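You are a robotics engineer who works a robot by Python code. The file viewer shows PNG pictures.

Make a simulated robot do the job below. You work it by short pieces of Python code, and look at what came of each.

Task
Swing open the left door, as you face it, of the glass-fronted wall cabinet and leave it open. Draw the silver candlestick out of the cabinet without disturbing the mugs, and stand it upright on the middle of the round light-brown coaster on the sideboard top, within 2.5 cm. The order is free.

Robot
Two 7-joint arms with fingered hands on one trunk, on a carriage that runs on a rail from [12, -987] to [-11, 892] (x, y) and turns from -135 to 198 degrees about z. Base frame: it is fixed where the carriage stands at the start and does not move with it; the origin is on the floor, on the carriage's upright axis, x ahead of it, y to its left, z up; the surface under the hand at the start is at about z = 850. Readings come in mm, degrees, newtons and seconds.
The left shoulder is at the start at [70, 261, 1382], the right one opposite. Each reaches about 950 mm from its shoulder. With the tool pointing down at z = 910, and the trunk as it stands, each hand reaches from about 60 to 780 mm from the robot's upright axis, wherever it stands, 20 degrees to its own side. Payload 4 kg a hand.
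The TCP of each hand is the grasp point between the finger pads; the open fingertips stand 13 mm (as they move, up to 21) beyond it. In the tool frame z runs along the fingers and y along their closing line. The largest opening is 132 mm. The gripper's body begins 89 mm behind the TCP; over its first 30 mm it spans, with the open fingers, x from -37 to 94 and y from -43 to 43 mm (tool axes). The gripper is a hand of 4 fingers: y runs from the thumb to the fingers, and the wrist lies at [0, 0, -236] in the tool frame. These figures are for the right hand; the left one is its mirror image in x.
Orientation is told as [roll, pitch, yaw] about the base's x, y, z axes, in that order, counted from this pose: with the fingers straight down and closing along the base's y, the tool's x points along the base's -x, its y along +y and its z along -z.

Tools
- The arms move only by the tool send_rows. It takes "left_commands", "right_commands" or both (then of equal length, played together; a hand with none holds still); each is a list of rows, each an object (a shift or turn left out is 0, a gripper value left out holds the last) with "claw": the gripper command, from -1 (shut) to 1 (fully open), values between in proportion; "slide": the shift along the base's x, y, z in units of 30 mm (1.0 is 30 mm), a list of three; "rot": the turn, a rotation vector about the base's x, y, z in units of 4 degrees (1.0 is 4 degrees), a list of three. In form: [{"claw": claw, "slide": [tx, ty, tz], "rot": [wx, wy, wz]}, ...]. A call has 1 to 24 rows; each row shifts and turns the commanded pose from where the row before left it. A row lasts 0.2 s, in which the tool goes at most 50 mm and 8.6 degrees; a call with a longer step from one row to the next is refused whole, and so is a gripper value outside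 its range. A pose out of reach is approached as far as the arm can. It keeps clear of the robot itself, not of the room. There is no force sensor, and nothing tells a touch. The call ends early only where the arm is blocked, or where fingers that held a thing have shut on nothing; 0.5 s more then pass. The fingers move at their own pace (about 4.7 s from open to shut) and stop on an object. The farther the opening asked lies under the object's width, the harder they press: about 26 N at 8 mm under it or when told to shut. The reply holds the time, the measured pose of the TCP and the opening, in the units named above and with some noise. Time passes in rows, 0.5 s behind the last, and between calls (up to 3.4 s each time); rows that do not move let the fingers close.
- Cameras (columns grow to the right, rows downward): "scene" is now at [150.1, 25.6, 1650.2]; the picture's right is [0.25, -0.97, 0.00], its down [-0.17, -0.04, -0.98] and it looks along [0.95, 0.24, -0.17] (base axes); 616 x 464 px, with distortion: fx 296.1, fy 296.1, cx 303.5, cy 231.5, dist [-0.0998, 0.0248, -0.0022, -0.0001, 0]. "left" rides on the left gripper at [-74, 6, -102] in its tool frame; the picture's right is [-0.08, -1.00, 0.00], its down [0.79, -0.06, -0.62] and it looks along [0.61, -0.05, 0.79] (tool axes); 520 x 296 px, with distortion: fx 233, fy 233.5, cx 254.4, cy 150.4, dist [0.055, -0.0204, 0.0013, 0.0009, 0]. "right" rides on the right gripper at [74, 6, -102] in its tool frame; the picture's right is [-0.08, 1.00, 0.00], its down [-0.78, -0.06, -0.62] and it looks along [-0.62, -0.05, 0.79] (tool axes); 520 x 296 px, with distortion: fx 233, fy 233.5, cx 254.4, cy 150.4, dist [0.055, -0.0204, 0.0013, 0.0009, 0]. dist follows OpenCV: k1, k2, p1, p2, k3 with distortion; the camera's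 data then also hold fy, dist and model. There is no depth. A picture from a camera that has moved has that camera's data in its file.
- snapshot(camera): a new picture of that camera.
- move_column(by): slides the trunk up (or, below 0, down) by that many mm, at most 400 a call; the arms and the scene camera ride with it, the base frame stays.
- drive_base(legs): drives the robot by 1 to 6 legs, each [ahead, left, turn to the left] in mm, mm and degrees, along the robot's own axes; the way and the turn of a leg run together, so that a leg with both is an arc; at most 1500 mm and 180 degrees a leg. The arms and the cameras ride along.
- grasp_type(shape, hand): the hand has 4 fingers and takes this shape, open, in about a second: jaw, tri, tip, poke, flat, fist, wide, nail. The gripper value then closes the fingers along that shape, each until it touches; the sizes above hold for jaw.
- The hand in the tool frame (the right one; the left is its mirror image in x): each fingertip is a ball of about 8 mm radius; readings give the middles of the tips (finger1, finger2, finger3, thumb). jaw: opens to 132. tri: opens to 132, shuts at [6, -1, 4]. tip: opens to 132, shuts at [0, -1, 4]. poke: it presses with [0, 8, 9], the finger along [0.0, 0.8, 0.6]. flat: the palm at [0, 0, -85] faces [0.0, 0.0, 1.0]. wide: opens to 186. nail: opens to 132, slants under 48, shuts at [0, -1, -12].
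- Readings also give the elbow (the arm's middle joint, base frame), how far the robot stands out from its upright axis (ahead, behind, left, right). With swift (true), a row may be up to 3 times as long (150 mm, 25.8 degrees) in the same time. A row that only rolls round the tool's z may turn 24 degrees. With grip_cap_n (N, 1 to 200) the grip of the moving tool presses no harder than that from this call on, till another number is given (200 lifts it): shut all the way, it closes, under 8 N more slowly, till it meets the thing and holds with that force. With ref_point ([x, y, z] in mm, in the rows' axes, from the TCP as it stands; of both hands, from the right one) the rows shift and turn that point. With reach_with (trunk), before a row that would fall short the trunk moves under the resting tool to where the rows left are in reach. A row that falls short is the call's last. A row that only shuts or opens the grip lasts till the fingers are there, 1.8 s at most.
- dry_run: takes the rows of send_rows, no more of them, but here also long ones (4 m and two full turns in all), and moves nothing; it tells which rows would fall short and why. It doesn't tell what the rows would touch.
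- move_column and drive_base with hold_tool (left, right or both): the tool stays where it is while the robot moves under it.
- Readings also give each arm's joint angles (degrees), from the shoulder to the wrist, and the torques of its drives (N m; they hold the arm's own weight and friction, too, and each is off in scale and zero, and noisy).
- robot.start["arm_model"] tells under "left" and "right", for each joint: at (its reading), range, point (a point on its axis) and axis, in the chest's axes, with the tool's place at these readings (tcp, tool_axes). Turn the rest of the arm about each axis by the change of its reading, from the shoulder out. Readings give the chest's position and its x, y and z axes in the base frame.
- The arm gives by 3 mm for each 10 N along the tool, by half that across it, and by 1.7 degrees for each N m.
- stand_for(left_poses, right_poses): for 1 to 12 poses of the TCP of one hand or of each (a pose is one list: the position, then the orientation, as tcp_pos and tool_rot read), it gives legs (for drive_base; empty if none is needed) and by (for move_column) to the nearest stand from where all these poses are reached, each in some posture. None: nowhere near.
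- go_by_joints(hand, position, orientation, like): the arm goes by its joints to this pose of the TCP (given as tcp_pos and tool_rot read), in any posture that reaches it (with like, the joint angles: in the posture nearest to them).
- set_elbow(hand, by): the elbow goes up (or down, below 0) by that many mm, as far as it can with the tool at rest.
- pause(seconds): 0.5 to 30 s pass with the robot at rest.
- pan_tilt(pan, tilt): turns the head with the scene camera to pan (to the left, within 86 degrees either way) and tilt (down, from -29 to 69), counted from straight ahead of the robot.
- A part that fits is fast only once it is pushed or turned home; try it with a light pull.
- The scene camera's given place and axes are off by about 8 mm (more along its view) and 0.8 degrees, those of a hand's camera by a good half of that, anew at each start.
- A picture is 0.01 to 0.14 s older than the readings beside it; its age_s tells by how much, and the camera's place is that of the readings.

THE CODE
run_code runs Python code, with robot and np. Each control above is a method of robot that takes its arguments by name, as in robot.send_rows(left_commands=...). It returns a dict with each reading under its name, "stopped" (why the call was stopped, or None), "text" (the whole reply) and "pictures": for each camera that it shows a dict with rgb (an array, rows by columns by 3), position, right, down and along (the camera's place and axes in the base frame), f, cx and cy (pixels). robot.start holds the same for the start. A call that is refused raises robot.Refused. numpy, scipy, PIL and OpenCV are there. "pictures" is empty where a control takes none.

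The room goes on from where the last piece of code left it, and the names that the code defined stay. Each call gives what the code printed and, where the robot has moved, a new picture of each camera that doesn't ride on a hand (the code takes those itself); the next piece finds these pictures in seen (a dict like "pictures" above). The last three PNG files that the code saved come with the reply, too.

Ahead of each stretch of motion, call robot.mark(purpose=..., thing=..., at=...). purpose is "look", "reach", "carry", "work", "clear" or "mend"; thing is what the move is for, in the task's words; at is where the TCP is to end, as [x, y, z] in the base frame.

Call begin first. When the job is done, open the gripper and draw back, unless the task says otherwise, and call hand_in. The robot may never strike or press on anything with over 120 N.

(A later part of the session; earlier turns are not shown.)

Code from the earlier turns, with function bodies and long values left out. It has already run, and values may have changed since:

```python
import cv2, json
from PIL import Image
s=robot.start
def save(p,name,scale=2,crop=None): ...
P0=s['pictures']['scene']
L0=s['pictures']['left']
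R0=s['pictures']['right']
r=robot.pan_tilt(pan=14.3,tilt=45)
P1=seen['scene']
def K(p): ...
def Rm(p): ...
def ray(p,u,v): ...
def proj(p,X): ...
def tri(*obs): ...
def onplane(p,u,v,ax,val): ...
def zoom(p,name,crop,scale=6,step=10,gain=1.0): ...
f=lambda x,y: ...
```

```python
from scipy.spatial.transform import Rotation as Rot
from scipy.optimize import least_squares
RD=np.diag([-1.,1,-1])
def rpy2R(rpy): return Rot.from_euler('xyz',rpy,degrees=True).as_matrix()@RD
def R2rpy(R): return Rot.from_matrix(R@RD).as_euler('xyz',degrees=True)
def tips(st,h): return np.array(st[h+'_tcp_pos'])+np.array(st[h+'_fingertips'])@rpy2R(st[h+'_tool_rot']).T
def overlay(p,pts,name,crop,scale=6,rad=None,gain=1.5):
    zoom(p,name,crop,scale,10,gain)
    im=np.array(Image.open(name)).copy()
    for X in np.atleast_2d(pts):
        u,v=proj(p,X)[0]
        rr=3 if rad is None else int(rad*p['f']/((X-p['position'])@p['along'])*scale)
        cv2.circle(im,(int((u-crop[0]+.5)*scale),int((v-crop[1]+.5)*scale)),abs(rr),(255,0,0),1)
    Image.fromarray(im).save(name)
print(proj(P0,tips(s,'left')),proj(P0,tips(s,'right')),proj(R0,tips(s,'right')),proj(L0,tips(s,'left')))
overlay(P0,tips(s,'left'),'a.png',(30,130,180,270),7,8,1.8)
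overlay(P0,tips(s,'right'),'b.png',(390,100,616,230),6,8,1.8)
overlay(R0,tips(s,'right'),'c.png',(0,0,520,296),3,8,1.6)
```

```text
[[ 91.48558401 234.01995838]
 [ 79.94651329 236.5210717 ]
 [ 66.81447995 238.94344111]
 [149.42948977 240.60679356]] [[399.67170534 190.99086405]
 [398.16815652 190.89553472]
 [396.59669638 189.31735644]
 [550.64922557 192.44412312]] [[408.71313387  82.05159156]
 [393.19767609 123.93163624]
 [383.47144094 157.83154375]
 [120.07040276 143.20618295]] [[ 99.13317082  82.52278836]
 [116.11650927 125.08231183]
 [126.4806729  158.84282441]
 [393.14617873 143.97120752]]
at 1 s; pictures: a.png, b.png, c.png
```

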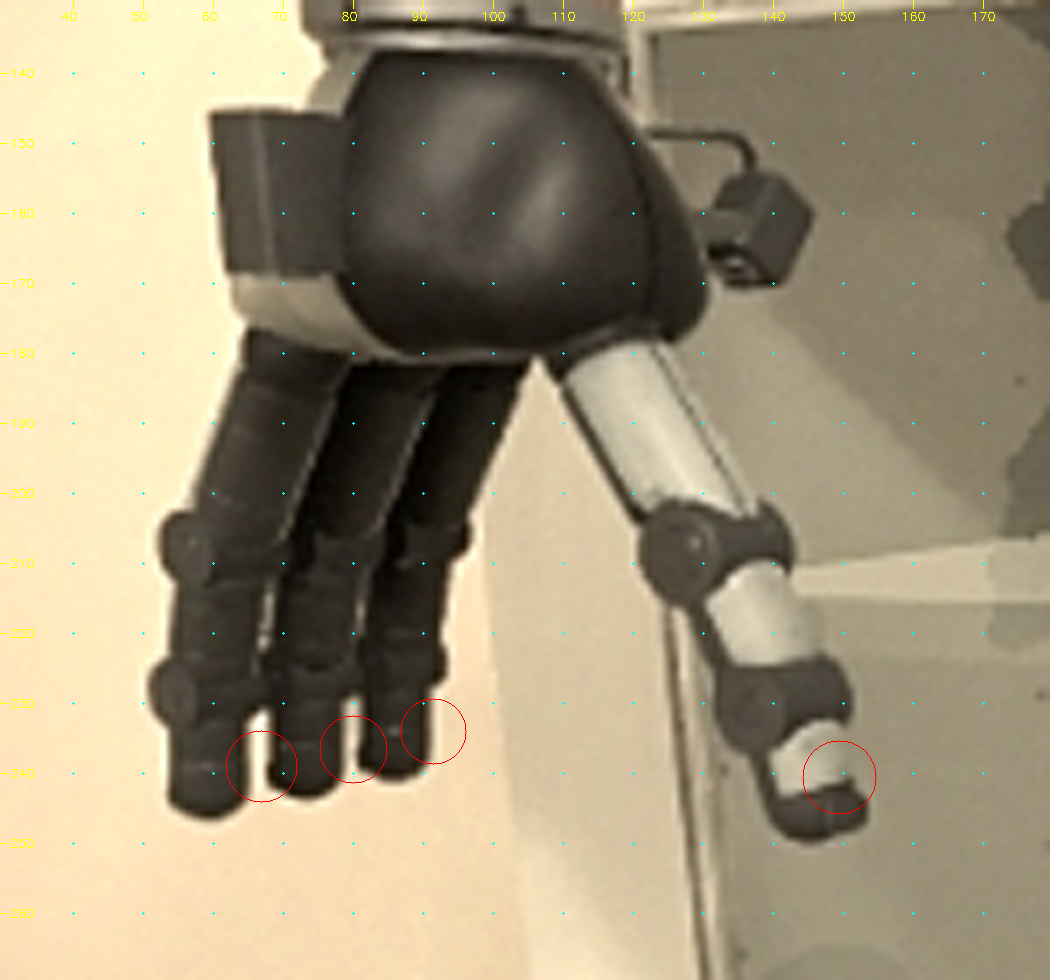

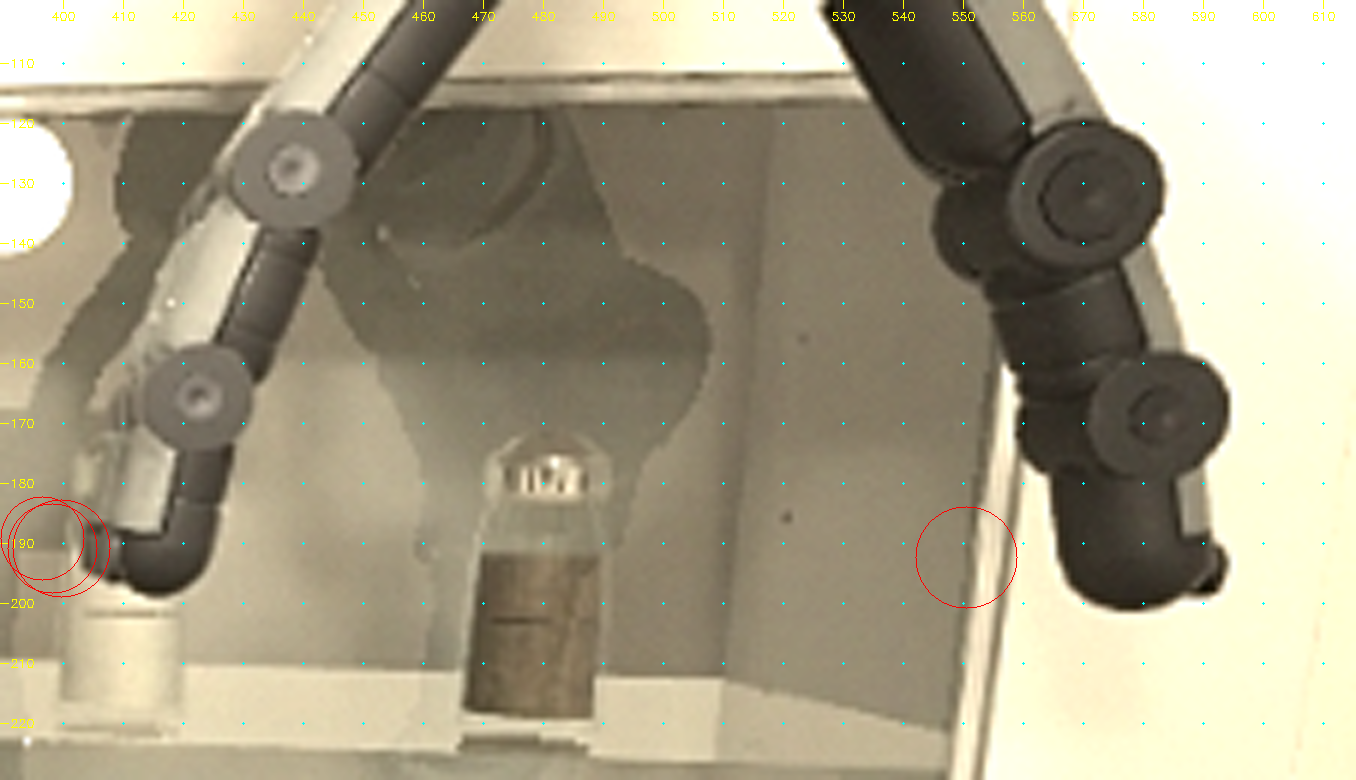

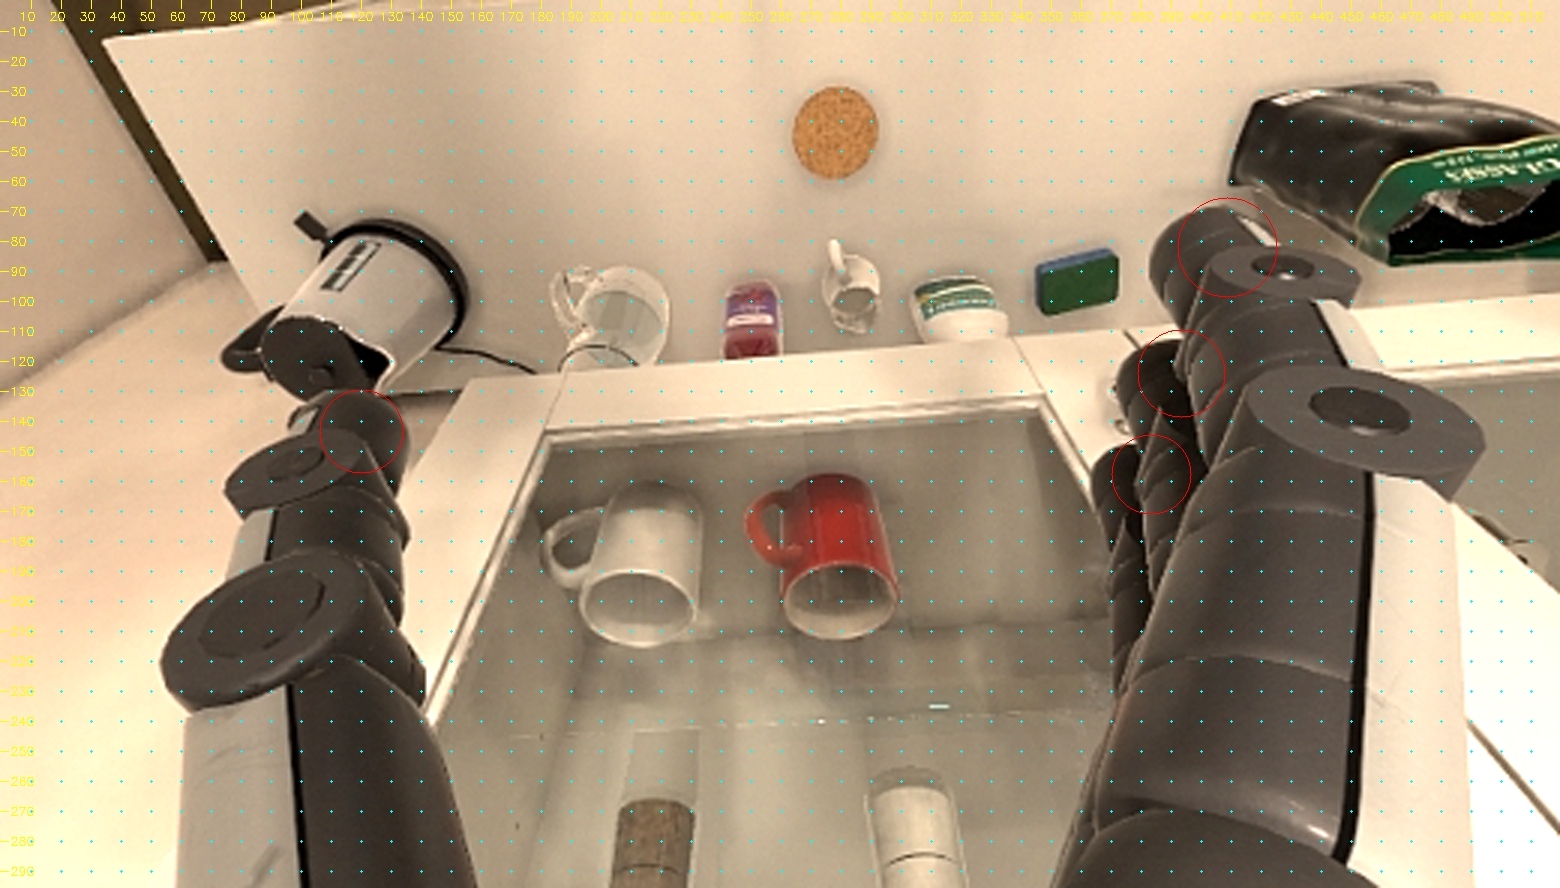

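```python
P0['cam']='scene';P1['cam']='scene';R0['cam']='right';L0['cam']='left'
CAL={c:np.zeros(6) for c in ['scene','left','right']}
def fix(p,cal=None):
    c=(cal or CAL)[p['cam']];R=Rm(p);q=dict(p)
    q['position']=np.array(p['position'])+R@c[:3]
    R2=R@Rot.from_rotvec(np.radians(c[3:])).as_matrix()
    q['right'],q['down'],q['along']=R2.T;return q
tl=tips(s,'left');tr=tips(s,'right')
KNOWN=[(P0,tl[0],85.7,236,1),(P0,tl[1],73.2,238.3,1),(P0,tl[2],59.3,240.7,1),(P0,tl[3],145,243.7,1),
 (P0,tr[0],416,190,1.5),(P0,tr[3],577,191.3,1.5),
 (R0,tr[0],402,86,3),(R0,tr[1],388,127.5,3),(R0,tr[2],378,161,3),(R0,tr[3],120,145,3)]
OBS={
'coaster':[(P1,353.8,301.3),(R0,278,43.5)],
'gapb':[(P1,303.3,134.3),(R0,374,109.3),(P0,303.3,358.7)],
'Rbr':[(P1,559.5,168.5),(R0,155.5,126),(P0,*f(1434,973))],
'Rs':[(P1,342.2,138.8),(R0,337,111.6),(P0,342.2,365.2)],
'Rs2':[(P1,519,162.5),(R0,187.5,123.5),(P0,*f(1322,963))],
'Rwbl':[(P1,345.7,100.5),(R0,347.5,130.7),(P0,343.3,329.7)],
'Rwbr':[(P1,539,123.5),(R0,181,143),(P0,*f(1337,868))],
'red':[(P1,425.5,60.5),(R0,279.5,200),(P0,*f(1035,720))],
'wh':[(P1,504,70.5),(R0,212,202),(P0,*f(1213,733))],
'knob':[(P1,276.3,77.7),(P0,278.6,310)],
'knobR':[(P1,321.7,81.5),(P0,320.3,314.7)],
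'ctop':[(P1,233.7,28.3),(P0,243.3,262.3)],
'Lbl':[(P1,107,116),(P0,113.5,327)],
'Ls':[(P1,266.5,130.3),(P0,267,353)],
'Lwbr':[(P1,263.7,93),(P0,266,320.2)],
'Lwbl':[(P1,119.5,84.5),(P0,134.3,301.7)],
}
DOORPTS=['gapb','Rbr','Rs','Rs2','Rwbl','Rwbr','Lbl','Ls','Lwbr','Lwbl']
def extra(X,e):
    r=[(X[n][0]-(e[0]+e[1]*X[n][1]/1000))/.5 for n in DOORPTS]
    r+=[(X[n][2]-e[2])/.5 for n in ['gapb','Rbr','Rs','Rs2','Lbl','Ls']]
    r+=[(X['coaster'][2]-855)/10]
    return r
def BA(verbose=True):
    global CAL,PT,E
    names=list(OBS);cams=list(CAL)
    x0=np.concatenate([CAL[c] for c in cams]+[[650,0,1320]]+[tri(*[(fix(p),u,v) for p,u,v in OBS[n]])[0] for n in names])
    def un(x): return {c:x[6*i:6*i+6] for i,c in enumerate(cams)},x[18:21],{n:x[21+3*i:24+3*i] for i,n in enumerate(names)}
    def res(x):
        cal,e,X=un(x);r=[];ca={}
        def F(p):
            if id(p) not in ca: ca[id(p)]=fix(p,cal)
            return ca[id(p)]
        for p,Y,u,v,sg in KNOWN: r+=list((proj(F(p),Y)[0]-[u,v])/sg)
        for n in names:
            for p,u,v in OBS[n]: r+=list((proj(F(p),X[n])[0]-[u,v])/.6)
        r+=list(cal['scene']/[6,6,15,.6,.6,.6])+list(cal['left']/[3,3,5,.4,.4,.4])+list(cal['right']/[3,3,5,.4,.4,.4])
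        return np.array(r+extra(X,e))
    o=least_squares(res,x0,loss='soft_l1',f_scale=2)
    CAL,E,PT=un(o.x)
    sd=un(np.sqrt(np.diag(np.linalg.inv(o.jac.T@o.jac))))
    if verbose:
        print({c:v.round(2) for c,v in CAL.items()},E.round(1),o.cost)
        for n in names: print(n,PT[n].round(1),'+-',sd[2][n].round(1),'res',max(np.abs(proj(fix(p),PT[n])[0]-[u,v]).max() for p,u,v in OBS[n]).round(1))
        print([(proj(fix(p),Y)[0]-[u,v]).round(1).tolist() for p,Y,u,v,sg in KNOWN])
np.set_printoptions(suppress=True,precision=2,linewidth=160)
BA()
p0=fix(P0);p1=fix(P1)
print('gap top',onplane(p0,303.3,74,0,E[0]))
for uv in [(16,269),(289,342),(465,382),(610,409),(200,201),(300,216),(560,256)]: print('edge',onplane(p1,*uv,2,850))
print('lamp',tri((p0,*f(25,812)),(p1,2,124)),tri((p0,*f(232,762)),(p1,80,104)))
print('lampbase',onplane(p1,100,222,2,850))
```

```text
{'scene': array([-7.04,  2.32, 21.97,  0.74,  0.03,  0.  ]), 'left': array([ 0.,  0., -0., -0.,  0.,  0.]), 'right': array([ 1.74, -1.27, -1.58,  0.07, -0.16,  0.13])} [ 652.2   -7.  1320. ] 13.868688471653194
coaster [628.2   6.2 847.4] +- [5.5 1.7 8.4] res 0.2
gapb [ 651.1  160.8 1320. ] +- [2.7 1.3 2. ] res 0.5
Rbr [ 654.3 -290.9 1320.1] +- [2.9 1.8 2. ] res 0.7
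Rs [ 651.3   87.9 1319.8] +- [2.7 1.1 2. ] res 0.5
Rs2 [ 653.7 -222.8 1319.9] +- [2.8 1.5 2. ] res 0.5
Rwbl [ 651.5   87.9 1389.7] +- [2.7 1.1 1.8] res 0.3
Rwbr [ 653.6 -220.6 1390. ] +- [2.8 1.5 1.8] res 0.4
red [ 780.6  -40.1 1433.1] +- [4.6 1.  2.2] res 0.4
wh [ 777.  -178.8 1432.1] +- [4.9 1.8 2.3] res 0.4
knob [ 633.5  201.6 1422.8] +- [9.4 3.5 3.8] res 0.1
knobR [ 634.8  126.4 1421.9] +- [9.1 2.1 3.7] res 0.0
ctop [ 733.9  315.2 1475.9] +- [13.2  6.5  3.3] res 0.1
Lbl [ 647.9  612.5 1319.9] +- [3.1 3.8 2. ] res 0.4
Ls [ 650.6  233.3 1320.1] +- [2.8 1.6 2. ] res 0.8
Lwbr [ 650.6  232.8 1390.4] +- [2.8 1.6 1.8] res 0.3
Lwbl [ 648.4  542.1 1390.7] +- [3.1 3.4 2. ] res 0.4
[[0.5, 0.4], [0.7, 0.6], [0.5, 0.7], [1.2, -0.5], [-1.4, -0.9], [-1.0, -0.8], [1.4, -0.4], [0.9, -0.9], [1.9, -1.1], [-0.5, 1.2]]
gap top [ 652.2  161.  1818.7]
edge [ 453.1 1096.2  850. ]
edge [464.2 150.9 850. ]
edge [ 461.8 -284.9  850. ]
edge [ 468.6 -615.4  850. ]
edge [931.7 654.7 850. ]
edge [942.  247.6 850. ]
edge [ 963.8 -669.2  850. ]
lamp (array([ 618.5,  947.6, 1286.7]), [array([ 0.8, -0.1]), array([-0.8,  0. ])]) (array([ 874.2,  969.6, 1238.5]), [array([ 0.1, -0. ]), array([-0.1, -0. ])])
lampbase [723.7 973.1 850. ]
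at 1 s; pictures: none, as the robot has not moved
```

```python
AM=s['arm_model']
def rv(a,t):
    a=np.array(a,float);a/=np.linalg.norm(a);Kx=np.array([[0,-a[2],a[1]],[a[2],0,-a[0]],[-a[1],a[0],0]]);t=np.radians(t)
    return np.eye(3)+np.sin(t)*Kx+(1-np.cos(t))*Kx@Kx
def FK(h,q,ch,hd=0):
    m=AM[h];R=rv([0,0,1],hd);t=np.array(ch,float);pts=[]
    for i in range(7):
        p=np.array(m['point'][i]);pts.append(R@p+t)
        Ri=rv(m['axis'][i],q[i]-m['at'][i]);t=t+R@(p-Ri@p);R=R@Ri
    return R@np.array(m['tcp'])+t,R@np.array(m['tool_axes']).T,np.array(pts)
def IK(h,pos,R,ch,q0,hd=0,w=.02,ref=None):
    rg=np.array(AM[h]['range']);mid=rg.mean(1);hw=(rg[:,1]-rg[:,0])/2
    def res(q):
        p,Rq,_=FK(h,q,ch,hd)
        return np.concatenate([p-pos,Rot.from_matrix(Rq@R.T).as_rotvec()*300,(q-(q0 if ref is None else ref))*w*.2,((q-mid)/hw)**5*1.0])
    o=least_squares(res,np.clip(q0,rg[:,0]+.1,rg[:,1]-.1),bounds=(rg[:,0],rg[:,1]),max_nfev=60)
    return o.x,np.linalg.norm(o.fun[:6])
def frame(z,y):
    z=np.array(z,float);z/=np.linalg.norm(z);y=np.array(y,float);y-=z*(y@z);y/=np.linalg.norm(y);return np.array([np.cross(y,z),y,z]).T
Rz=lambda a:rv([0,0,1],a)
HINGE=np.array([657,610,1427.]);KN=np.array([630,197.5,1427])
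RL=frame([1,0,0],[0,0,1])
def doorpose(a,y0,y1,A=88): return HINGE+Rz(-a)@(KN-HINGE),Rz(y0+(y1-y0)*a/A)@RL
import time
t0=time.time()
for by,cz in [(0,1382),(0,1180),(150,1180),(150,1080),(250,1100)]:
  for y0,y1 in [(-20,-58)]:
    print(by,cz,y0,y1);q=np.array([30,30,0,100,0,0,0.])
    for a in [0,15,30,45,60,75,88]:
        p,R=doorpose(a,y0,y1);q,e=IK('left',p,R,[0,by,cz],q)
        pts=FK('left',q,[0,by,cz])[2]
        print('  ',a,q.round(0),round(e,1),'elb',pts[3].round(0),'wr',pts[5].round(0))
print(time.time()-t0)
poses=[list(doorpose(a,-20,-58)[0])+list(R2rpy(doorpose(a,-20,-58)[1])) for a in [0,20,40,60,88]]
print(robot.stand_for(left_poses=poses))
```

```text
0 1382 -20 -58
   0 [ 41.  34. -30. 136.  12. -66.  40.] 0.0 elb [ 298.  456. 1160.] wr [ 408.  278. 1427.]
   15 [ 139.   77. -147.  144.  -21.  -37.  113.] 9.8 elb [ 156.  620. 1440.] wr [ 322.  328. 1423.]
   30 [ 56. 112. -55. 144. -73.  -9. 172.] 5.8 elb [ -17.  615. 1463.] wr [ 234.  400. 1428.]
   45 [ 128.  131. -107.  142.  -47.   37.  138.] 0.0 elb [-102.  561. 1239.] wr [ 164.  488. 1427.]
   60 [ 125.  139. -100.  128.  -29.   61.  121.] 0.0 elb [-139.  530. 1228.] wr [ 122.  597. 1427.]
   75 [117. 134. -96. 107. -17.  82. 108.] 0.0 elb [-140.  550. 1272.] wr [ 107.  717. 1427.]
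   88 [ 98. 124. -94.  84.  -5.  98.  92.] 0.0 elb [-111.  587. 1354.] wr [ 119.  823. 1427.]
0 1180 -20 -58
   0 [ 78.  34. -33. 125.  35. -80.  43.] 0.0 elb [ 385.  458. 1137.] wr [ 408.  278. 1427.]
   15 [ 78.  49. -26. 140.  52. -79.  51.] 0.0 elb [ 325.  533. 1156.] wr [ 313.  324. 1427.]
   30 [  78.   25.   12.  144.   73. -115.   38.] 14.8 elb [ 403.  425. 1141.] wr [ 238.  403. 1441.]
   45 [ 49.  64.  39. 143. 107. -80.  35.] 0.0 elb [ 195.  606. 1106.] wr [ 164.  487. 1427.]
   60 [ 30.  67.  67. 127. 128. -86.  19.] 0.0 elb [ 139.  616. 1085.] wr [ 122.  597. 1427.]
   75 [ 13.  72.  83. 104. 140. -97.   3.] 0.0 elb [  93.  625. 1098.] wr [ 107.  716. 1427.]
   88 [  -5.   80.   94.   77.  147. -109.  -13.] 0.0 elb [  65.  633. 1148.] wr [ 118.  823. 1427.]
150 1180 -20 -58
   0 [ 85.  17. -49. 119.  20. -86.  53.] 0.0 elb [ 433.  499. 1170.] wr [ 408.  278. 1427.]
   15 [ 88.  25. -45. 137.  32. -94.  60.] 0.0 elb [ 419.  546. 1190.] wr [ 313.  324. 1427.]
   30 [  86.   12.  -19.  144.   48. -115.   49.] 30.3 elb [ 438.  480. 1185.] wr [ 248.  393. 1457.]
   45 [  93.   26.    5.  144.   87. -115.   56.] 54.1 elb [ 402.  576. 1229.] wr [ 187.  507. 1489.]
   60 [-66.  75. 146. 144. 136. -46.  22.] 12.0 elb [ -10.  776. 1173.] wr [ 125.  607. 1437.]
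   75 [ -3.  72.  94. 131. 142. -73.  15.] 0.0 elb [  63.  775. 1093.] wr [ 107.  716. 1427.]
   88 [ 20.  70.  78. 112. 144. -92.   8.] 0.0 elb [ 110.  772. 1089.] wr [ 118.  823. 1427.]
150 1080 -20 -58
   0 [101.  17. -50. 107.  32. -84.  53.] 0.0 elb [ 423.  499. 1167.] wr [ 408.  278. 1427.]
   15 [108.  29. -50. 124.  46. -86.  63.] 0.0 elb [ 385.  572. 1202.] wr [ 313.  324. 1427.]
   30 [117.  46. -48. 136.  66. -79.  69.] 0.0 elb [ 308.  661. 1224.] wr [ 229.  395. 1427.]
   45 [119.  63. -36. 140.  90. -70.  61.] 0.0 elb [ 222.  733. 1193.] wr [ 164.  487. 1427.]
   60 [113.  81. -21. 133. 118. -65.  40.] 0.0 elb [ 124.  777. 1135.] wr [ 122.  597. 1427.]
   75 [124.  94. -34. 116. 143. -70.  14.] 0.0 elb [  49.  784. 1097.] wr [ 107.  716. 1427.]
   88 [129.  94. -41.  97. 151. -85.   0.] 0.0 elb [  51.  784. 1095.] wr [ 118.  823. 1427.]
250 1100 -20 -58
   0 [102.   6. -57. 100.  24. -84.  59.] 0.0 elb [ 431.  526. 1195.] wr [ 408.  278. 1427.]
   15 [109.  16. -59. 120.  37. -89.  70.] 0.0 elb [ 409.  591. 1237.] wr [ 313.  324. 1427.]
   30 [123.  33. -61. 135.  54. -81.  82.] 0.0 elb [ 338.  690. 1290.] wr [ 229.  395. 1427.]
   45 [113.  36. -33. 144.  71. -91.  74.] 0.1 elb [ 347.  715. 1246.] wr [ 164.  487. 1427.]
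   60 [139.  74. -51. 144. 103. -56.  61.] 0.4 elb [ 140.  862. 1209.] wr [ 122.  597. 1427.]
   75 [125.  90. -33. 133. 134. -58.  30.] 0.0 elb [  68.  884. 1131.] wr [ 107.  716. 1427.]
   88 [134.  97. -47. 117. 151. -69.   8.] 0.0 elb [  40.  884. 1101.] wr [ 118.  823. 1427.]
4.066844940185547
{'stopped': None, 'text': 'legs: []\nby: 0.0', 'legs': [], 'by': 0.0, 'pictures': {}}
at 1 s; pictures: scene
```

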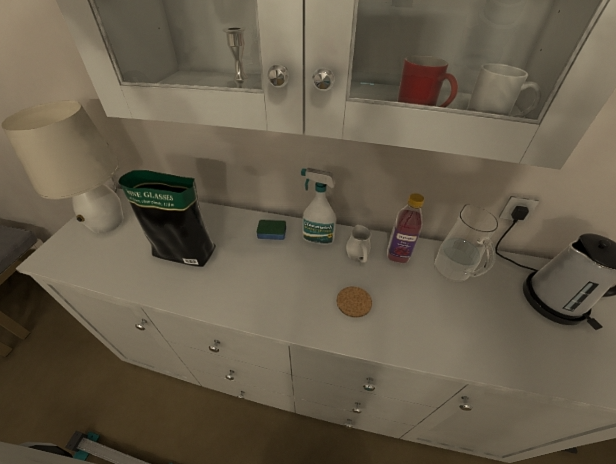

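```python
def row(p0,R0_,p1,R1,claw=None):
    d={'slide':((np.array(p1)-p0)/30).tolist(),'rot':(np.degrees(Rot.from_matrix(R1@R0_.T).as_rotvec())/4).tolist()}
    if claw is not None:d['claw']=float(claw)
    return d
ST=r
def cur(h): return np.array(ST[h+'_tcp_pos']),rpy2R(ST[h+'_tool_rot'])
def rows_from(start,poses):
    out=[];p,R=start
    for q in poses:
        out.append(row(p,R,*q));p,R=np.array(q[0]),q[1]
    return out
for nm,yv in [('fingers top',[0,0,1]),('thumb top',[0,0,-1])]:
    RL=frame([1,0,0],yv)
    p,R=doorpose(0,-25,-58)
    path=[(p-R[:,2]*100,R)]+[doorpose(a,-25,-58) for a in range(0,89,8)]
    o=robot.dry_run(left_commands=rows_from(cur('left'),path));print(nm,o['text'],[k for k in o])
RR=frame([1,0,0],[0,-1,0])
for nm,RR_ in [('cam top',RR),('cam below',frame([1,0,0],[0,1,0]))]:
    path=[([520,50,1450],Rz(35)@RR_),([600,225,1430],Rz(35)@RR_),([725,312,1430],Rz(35)@RR_),([560,200,1450],Rz(35)@RR_),([560,100,1200],Rz(35)@RR_),([628,6,950],Rz(35)@RR_)]
    o=robot.dry_run(right_commands=rows_from(cur('right'),path));print(nm,o['text'])
```

```text
fingers top left hand would fall short: row 6, 7, 8, 9, 10, 11, 12, 13 (row 6: joint 4, 7 at its end (1 is at the shoulder); short by 16.0 mm and 1.0 degrees; another posture of the arm reaches the last pose; with reach_with the robot looks for a place from which the rows are in reach)
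left fingertips at the last pose, as now bent (base frame): [[225.0, 606.0, 1501.0], [244.0, 618.0, 1501.0], [264.0, 631.0, 1501.0], [244.0, 620.0, 1351.0]] ['stopped', 'text', 'left hand would fall short', 'left fingertips at the last pose, as now bent (base frame)', 'pictures']
thumb top every row is in reach
left fingertips at the last pose, as now bent (base frame): [[264.0, 631.0, 1353.0], [245.0, 619.0, 1353.0], [225.0, 606.0, 1353.0], [244.0, 620.0, 1503.0]] ['stopped', 'text', 'every row is in reach', 'left fingertips at the last pose, as now bent (base frame)', 'pictures']
cam top right hand would fall short: row 1, 2, 3, 4, 5, 6 (row 1: joint 1, 5 at its end (1 is at the shoulder); short by 32.0 mm and 22.0 degrees; another posture of the arm reaches the last pose; with reach_with the robot looks for a place from which the rows are in reach)
right fingertips at the last pose, as now bent (base frame): [[675.0, -52.0, 973.0], [675.0, -52.0, 950.0], [675.0, -52.0, 927.0], [589.0, 69.0, 950.0]]
cam below every row is in reach
right fingertips at the last pose, as now bent (base frame): [[590.0, 69.0, 927.0], [590.0, 69.0, 950.0], [590.0, 69.0, 973.0], [675.0, -54.0, 950.0]]
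at 1 s; pictures: scene
```

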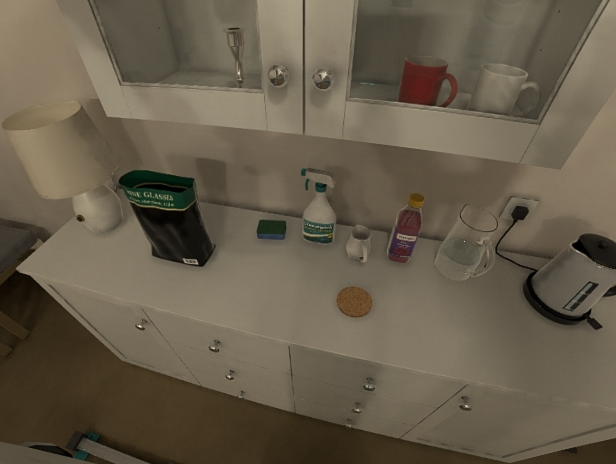

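```python
RL=frame([1,0,0],[0,0,-1])
for y0,y1,A in [(-15,-67,86),(-18,-66,86),(-10,-70,86),(0,-75,86),(-20,-62,86)]:
    p,R=doorpose(0,y0,y1,A)
    path=[(p-R[:,2]*90,R)]+[doorpose(a,y0,y1,A) for a in np.linspace(0,A,18)]
    o=robot.dry_run(left_commands=rows_from(cur('left'),path));print(y0,y1,o['text'].split('\n')[0])
def handcloud(h,w=132):
    y=w/2+19
    P=[[x,y,z] for x in(-33,33) for z in(-30,21)]+[[x,-y,z] for x in(-12,12) for z in(-30,21)]
    P+=[[x,yy,z] for x in(-40,50) for yy in(-46,46) for z in(-89,-150)]+[[98,yy,z] for yy in(-15,27) for z in(-89,-135)]
    P+=[[x,yy,z] for x in(-50,50) for yy in(-50,50) for z in(-190,-285)]
    P=np.array(P,float)
    if h=='left':P[:,0]*=-1
    return P
def ease(n,k=3):
    v=np.minimum(np.minimum(np.arange(1,n+1),np.arange(n,0,-1)),k).astype(float);return np.cumsum(v)/v.sum()
def slerp(Ra,Rb,t): return Rot.from_rotvec(Rot.from_matrix(Rb@Ra.T).as_rotvec()*t).as_matrix()@Ra
def bez(P,t):
    P=[np.array(p,float) for p in P]
    while len(P)>1:P=[a+(b-a)*t for a,b in zip(P,P[1:])]
    return P[0]
def chk(rows): return len(rows),round(max(np.linalg.norm(r['slide']) for r in rows)*30,1),round(max(np.linalg.norm(r['rot']) for r in rows)*4,1)
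pa,Ra=cur('left');pk,Rk=doorpose(0,-17,-66);pre=pk-Rk[:,2]*85
path=[(bez([pa,[490,290,1440],pre],t),slerp(Ra,Rk,t),-0.05) for t in ease(17)]
for p,R,c in path:
    C=p+handcloud('left')@R.T;print(p.round(0),C.min(0).round(0),C.max(0).round(0))
rows=rows_from((pa,Ra),path);print(chk(rows),robot.dry_run(left_commands=rows)['text'])
```

```text
-15 -67 left hand would fall short: row 1, 7, 8 (row 1: joint 2, 4 at its end (1 is at the shoulder); short by 7.0 mm and 3.0 degrees; another posture of the arm reaches the last pose; with reach_with the robot looks for a place from which the rows are in reach)
-18 -66 every row is in reach
-10 -70 left hand would fall short: row 1, 5, 6, 7, 8, 9 (row 1: joint 2, 4 at its end (1 is at the shoulder); short by 25.0 mm and 10.0 degrees; another posture of the arm reaches the last pose; with reach_with the robot looks for a place from which the rows are in reach)
0 -75 left hand would fall short: row 1, 4, 5, 6, 7, 8, 9, 10, 11, 12, 13, 14, 15, 16, 17, 18 (row 1: joint 4 at its end (1 is at the shoulder); short by 25.0 mm and 11.0 degrees; another posture of the arm reaches the last pose; with reach_with the robot looks for a place from which the rows are in reach)
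-20 -62 every row is in reach
[ 509.  430. 1557.] [ 452.  345. 1533.] [ 606.  517. 1845.]
[ 508.  418. 1547.] [ 435.  331. 1516.] [ 600.  507. 1838.]
[ 506.  399. 1532.] [ 411.  311. 1492.] [ 592.  502. 1825.]
[ 505.  381. 1518.] [ 386.  293. 1469.] [ 583.  508. 1810.]
[ 505.  364. 1505.] [ 363.  277. 1448.] [ 573.  511. 1792.]
[ 506.  348. 1493.] [ 341.  263. 1428.] [ 563.  512. 1771.]
[ 507.  332. 1482.] [ 321.  251. 1410.] [ 553.  510. 1748.]
[ 509.  317. 1472.] [ 303.  240. 1394.] [ 552.  506. 1723.]
[ 511.  303. 1463.] [ 287.  231. 1380.] [ 556.  498. 1695.]
[ 514.  289. 1455.] [ 273.  224. 1368.] [ 559.  487. 1666.]
[ 518.  276. 1448.] [ 263.  218. 1358.] [ 562.  472. 1636.]
[ 523.  264. 1442.] [ 256.  213. 1350.] [ 564.  454. 1604.]
[ 528.  253. 1437.] [ 252.  209. 1345.] [ 566.  433. 1572.]
[ 534.  242. 1432.] [ 251.  207. 1342.] [ 569.  410. 1540.]
[ 541.  232. 1429.] [ 255.  201. 1341.] [ 570.  383. 1517.]
[ 546.  225. 1428.] [ 259.  190. 1341.] [ 575.  364. 1514.]
[ 549.  222. 1427.] [ 262.  185. 1342.] [ 578.  356. 1512.]
(17, np.float64(23.8), np.float64(7.4)) every row is in reach
left fingertips at the last pose, as now bent (base frame): [[559.0, 243.0, 1353.0], [552.0, 221.0, 1353.0], [545.0, 199.0, 1353.0], [551.0, 222.0, 1503.0]]
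at 1 s; pictures: scene
```

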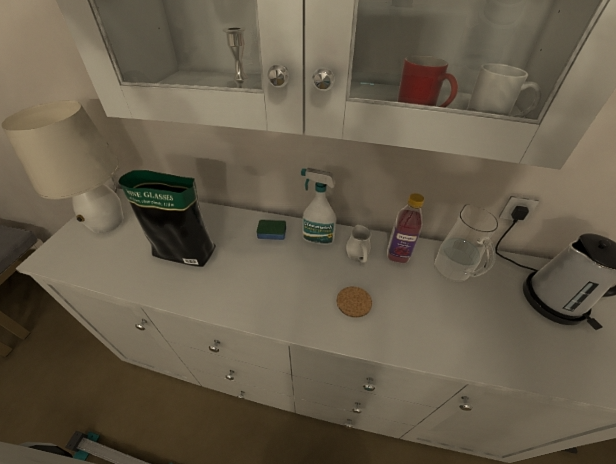

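```python
def show(r,hs=('left','right')):
    print('stopped',r['stopped'],'t',r['clock'],'chest',r['chest position'])
    for h in hs:
        for k in ['tcp_pos','tool_rot','grip_width','fingertips','joint angles','joint torques','elbow']: print(' ',h,k,r[h+'_'+k])
def snap(c):
    o=robot.snapshot(camera=c);p=o['pictures'][c];p['cam']=c;return p
Rk=Rz(-22)@RL;pre=KN-Rk[:,2]*75
path=[(bez([pa,[495,295,1440],pre],t),slerp(Ra,Rk,t),-0.1) for t in ease(17)]
rows=rows_from((pa,Ra),path);o=robot.dry_run(left_commands=rows);print(chk(rows),o['text'])
if 'every row' in o['text']:
    robot.mark(purpose="reach",thing="knob of the left door",at=pre.tolist())
    ST=robot.send_rows(left_commands=rows);show(ST,['left']);print(pre,ST['pictures'].keys())
    S2=ST;L1=snap('left');P2=snap('scene')
    overlay(L1,tips(ST,'left'),'a.png',(0,0,520,296),3,8,1.3)
    overlay(fix(P2),tips(ST,'left'),'b.png',(100,0,400,200),5,8,1.3)
```

```text
(17, np.float64(23.4), np.float64(7.2)) every row is in reach
left fingertips at the last pose, as now bent (base frame): [[572.0, 245.0, 1353.0], [563.0, 224.0, 1353.0], [555.0, 203.0, 1353.0], [562.0, 224.0, 1503.0]]
stopped None t 5.3 chest [0.9, -1.4, 1381.6]
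  left tcp_pos [559.1, 225.2, 1427.8]
  left tool_rot [-90.1, -0.2, 68.1]
  left grip_width 58.6
  left fingertips [[-23.0, 37.3, 5.5], [0.2, 37.2, 5.4], [22.8, 37.0, 5.9], [-0.4, -38.7, 4.2]]
  left joint angles [-16.2, 134.2, -0.8, 138.3, -37.2, -49.2, -24.2]
  left joint torques [9.91, 5.18, 6.83, -3.75, 0.05, -1.38, -0.14]
  left elbow [170.9, 528.7, 1624.0]
[ 560.46  225.6  1427.  ] dict_keys([])
at 5 s; pictures: scene, a.png, b.png
```

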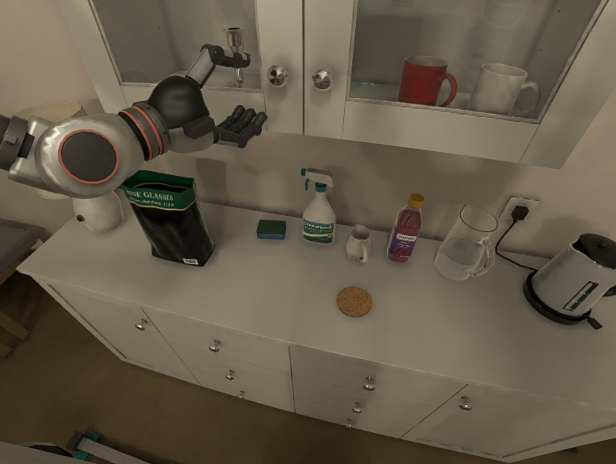

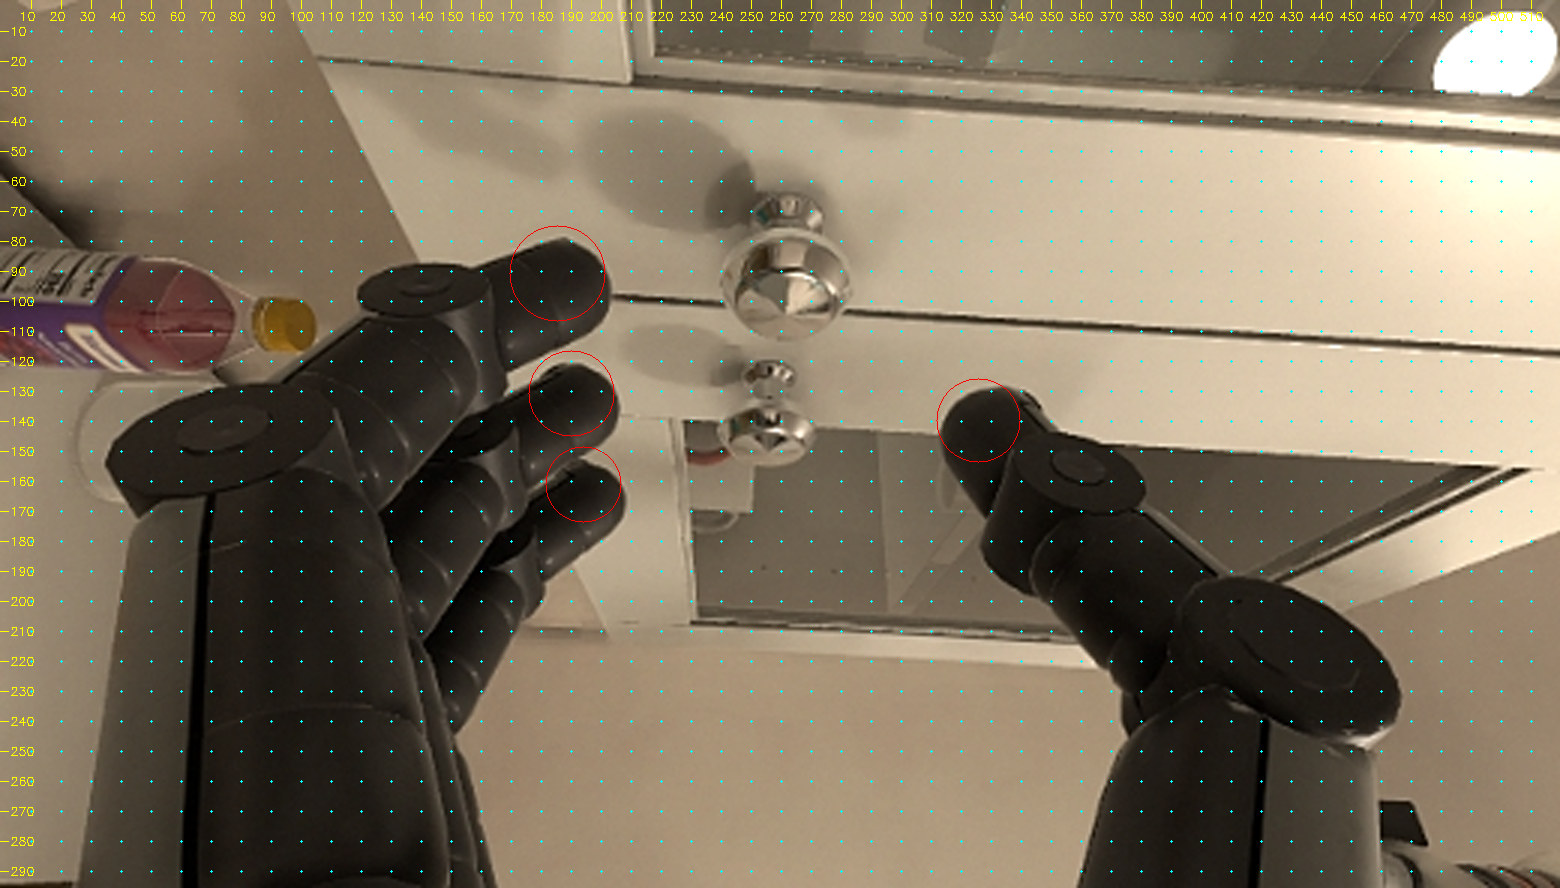

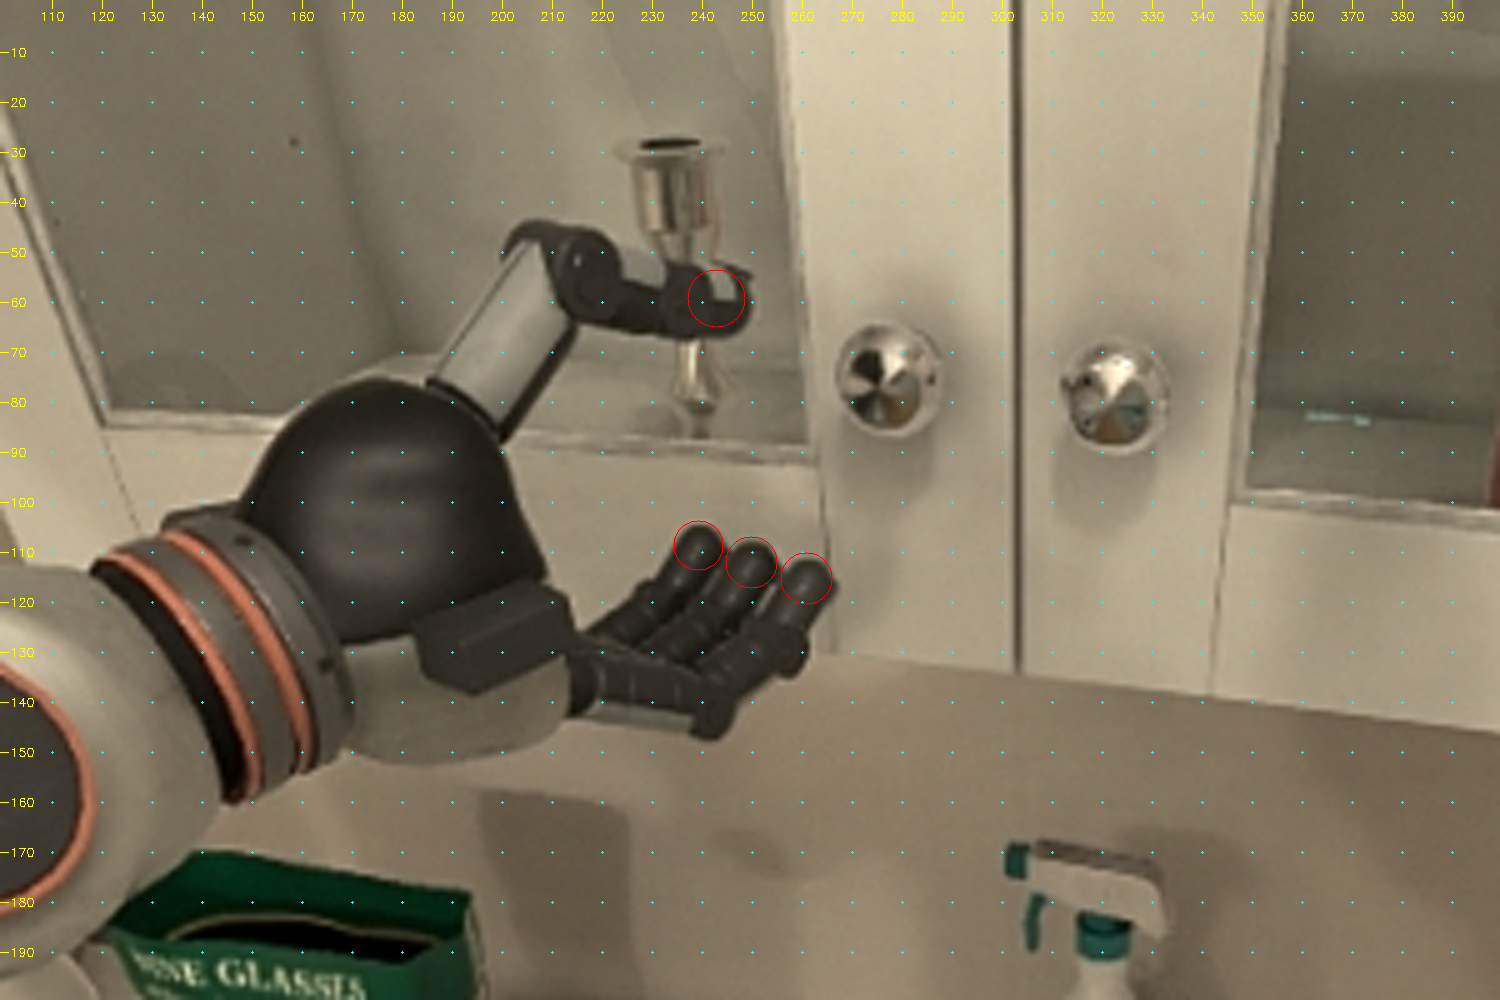

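```python
tl2=tips(S2,'left')
KNOWN+=[(P2,tl2[0],239.3,109.3,1),(P2,tl2[1],249.8,112.8,1),(P2,tl2[2],261,116.3,1),(P2,tl2[3],243,61.3,1.5),
 (L1,tl2[0],186.5,95,3),(L1,tl2[1],191,135,3),(L1,tl2[2],195,166,3),(L1,tl2[3],327,143,3)]
OBS['knob']+=[(L1,261,103.7)];OBS['knobR']+=[(L1,255,149)]
OBS['Ls']+=[(L1,105,18.7)];OBS['Lwbr']+=[(L1,210.3,27.5)]
BA()
zoom(L1,'a.png',(220,50,300,165),10,10,1.2)
l1=fix(L1)
print('rosette',onplane(l1,262.3,69.5,0,E[0]-1.4),onplane(l1,256,123.5,0,E[0]-1))
```

```text
{'scene': array([-6.69,  2.7 , 20.89,  0.85,  0.02, -0.01]), 'left': array([-0.41, -2.27,  1.39,  0.07, -0.24,  0.37]), 'right': array([ 1.49, -1.13, -2.08,  0.22, -0.14,  0.14])} [ 649.3   -7.1 1322.5] 20.17795975412909
coaster [624.8   6.2 853.8] +- [4.2 1.7 6.7] res 0.2
gapb [ 648.3  159.7 1322.6] +- [1.4 1.  1.1] res 0.4
Rbr [ 651.4 -289.5 1322.6] +- [1.9 1.4 1.1] res 0.6
Rs [ 648.4   87.2 1322.3] +- [1.4 0.9 1.1] res 0.6
Rs2 [ 650.8 -221.8 1322.5] +- [1.8 1.2 1.1] res 0.5
Rwbl [ 648.6   87.1 1391.9] +- [1.4 0.8 1.1] res 0.2
Rwbr [ 650.8 -219.7 1392.2] +- [1.8 1.2 1.2] res 0.5
red [ 776.2  -40.1 1435.5] +- [3.6 1.  1.7] res 0.3
wh [ 772.4 -177.8 1434.6] +- [3.9 1.5 1.7] res 0.3
knob [ 614.8  194.8 1430.9] +- [1.1 0.8 0.7] res 0.7
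knobR [ 616.6  122.7 1430.4] +- [1.3 0.9 0.9] res 1.1
ctop [ 727.5  312.1 1478.6] +- [12.9  6.4  3. ] res 0.0
Lbl [ 644.9  609.4 1322.5] +- [1.8 2.3 1.1] res 0.2
Ls [ 647.6  231.7 1322.6] +- [1.3 0.9 1.1] res 0.8
Lwbr [ 647.7  231.6 1392.4] +- [1.3 0.8 0.8] res 0.3
Lwbl [ 645.5  539.4 1393.1] +- [1.7 2.2 1.3] res 0.5
[[0.8, 0.7], [1.0, 0.9], [0.9, 0.9], [1.4, -0.3], [-2.2, -0.5], [-2.4, -0.4], [1.0, 0.3], [0.7, -0.5], [1.7, -0.8], [0.3, 1.6], [0.1, 0.1], [0.0, -0.2], [-0.2, -0.5], [-0.1, -1.3], [-0.5, 0.6], [0.0, 0.2], [0.2, -0.5], [1.4, 0.5]]
rosette [ 647.9  198.8 1431.3] [ 648.3  124.4 1431. ]
at 5 s; pictures: a.png
```

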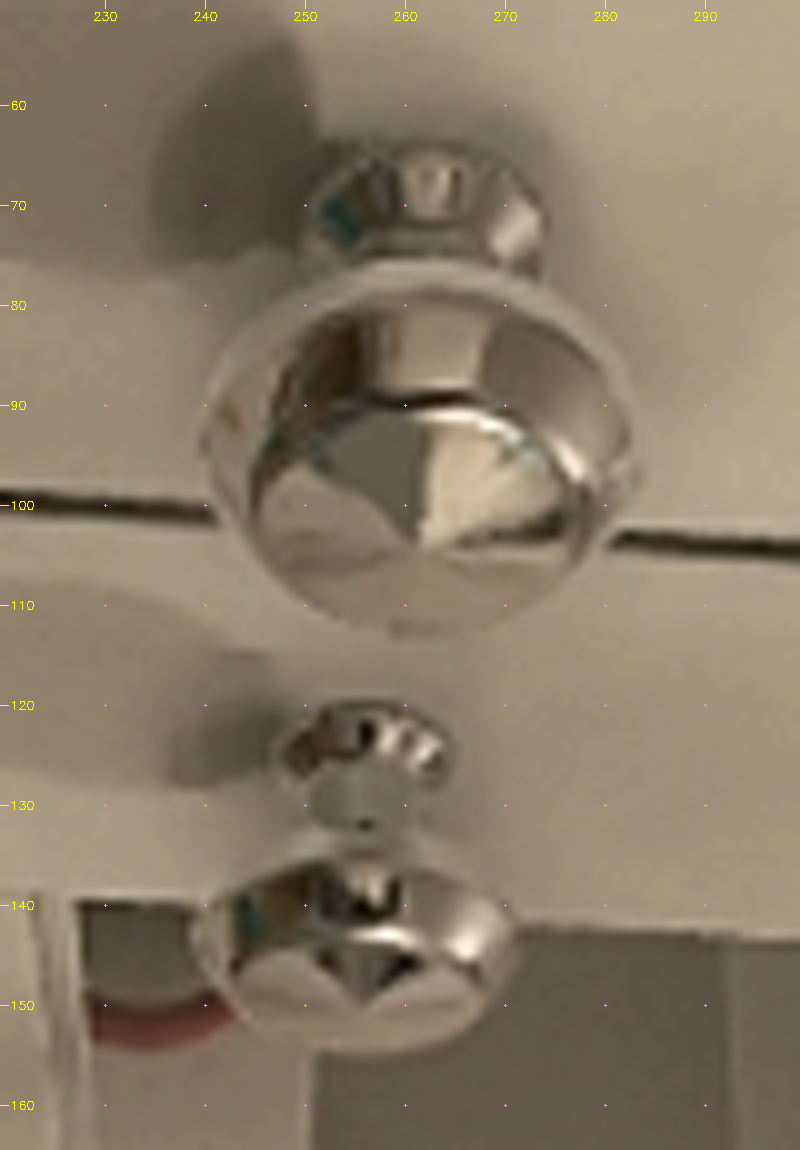

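```python
KN=np.array([629.5,195.7,1430.2]);HINGE=np.array([655,607,1430.2])
def doorpose(a,H=None):
    H=HINGE if H is None else H
    rel=np.interp(a,[0,25,88],[-17,-13,21])
    R=Rz(-a+rel)@RL
    return H+Rz(-a)@(KN-H)-5.3*R[:,2],R
pa,Ra=cur('left');pk,Rk=doorpose(0)
path=[(pa+(pk-pa)*t,slerp(Ra,Rk,t),-0.25) for t in ease(6,2)]
o=robot.dry_run(left_commands=rows_from((pa,Ra),path+[doorpose(a) for a in np.linspace(5,88,17)]));print(o['text'])
if 'every row' in o['text']:
    robot.mark(purpose="reach",thing="knob of the left door",at=pk.tolist())
    ST=robot.send_rows(left_commands=rows_from((pa,Ra),path));show(ST,['left']);print(pk,R2rpy(Rk))
    L2=snap('left');P3=snap('scene')
    overlay(fix(L2),[[615,195.3,1431],KN],'a.png',(120,40,400,260),5,None,1.3)
    zoom(P3,'b.png',(200,20,340,140),7,10,1.3)
```

```text
every row is in reach
left fingertips at the last pose, as now bent (base frame): [[264.0, 627.0, 1393.0], [243.0, 618.0, 1393.0], [222.0, 609.0, 1393.0], [242.0, 620.0, 1469.0]]
stopped None t 6.9 chest [-0.1, 1.1, 1381.1]
  left tcp_pos [623.9, 197.3, 1430.0]
  left tool_rot [-90.0, 0.1, 72.9]
  left grip_width 50.0
  left fingertips [[-23.2, 32.3, 5.4], [0.3, 31.7, 4.6], [23.1, 32.8, 4.4], [0.2, -34.5, 3.1]]
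  left joint angles [-33.2, 134.9, 19.7, 131.7, -20.1, -53.1, -38.2]
  left joint torques [13.42, 4.32, 8.29, -4.04, -0.19, -1.21, -0.03]
  left elbow [245.7, 519.0, 1591.8]
[ 624.43  197.25 1430.2 ] [-90.   0.  73.]
at 7 s; pictures: scene, a.png, b.png
```

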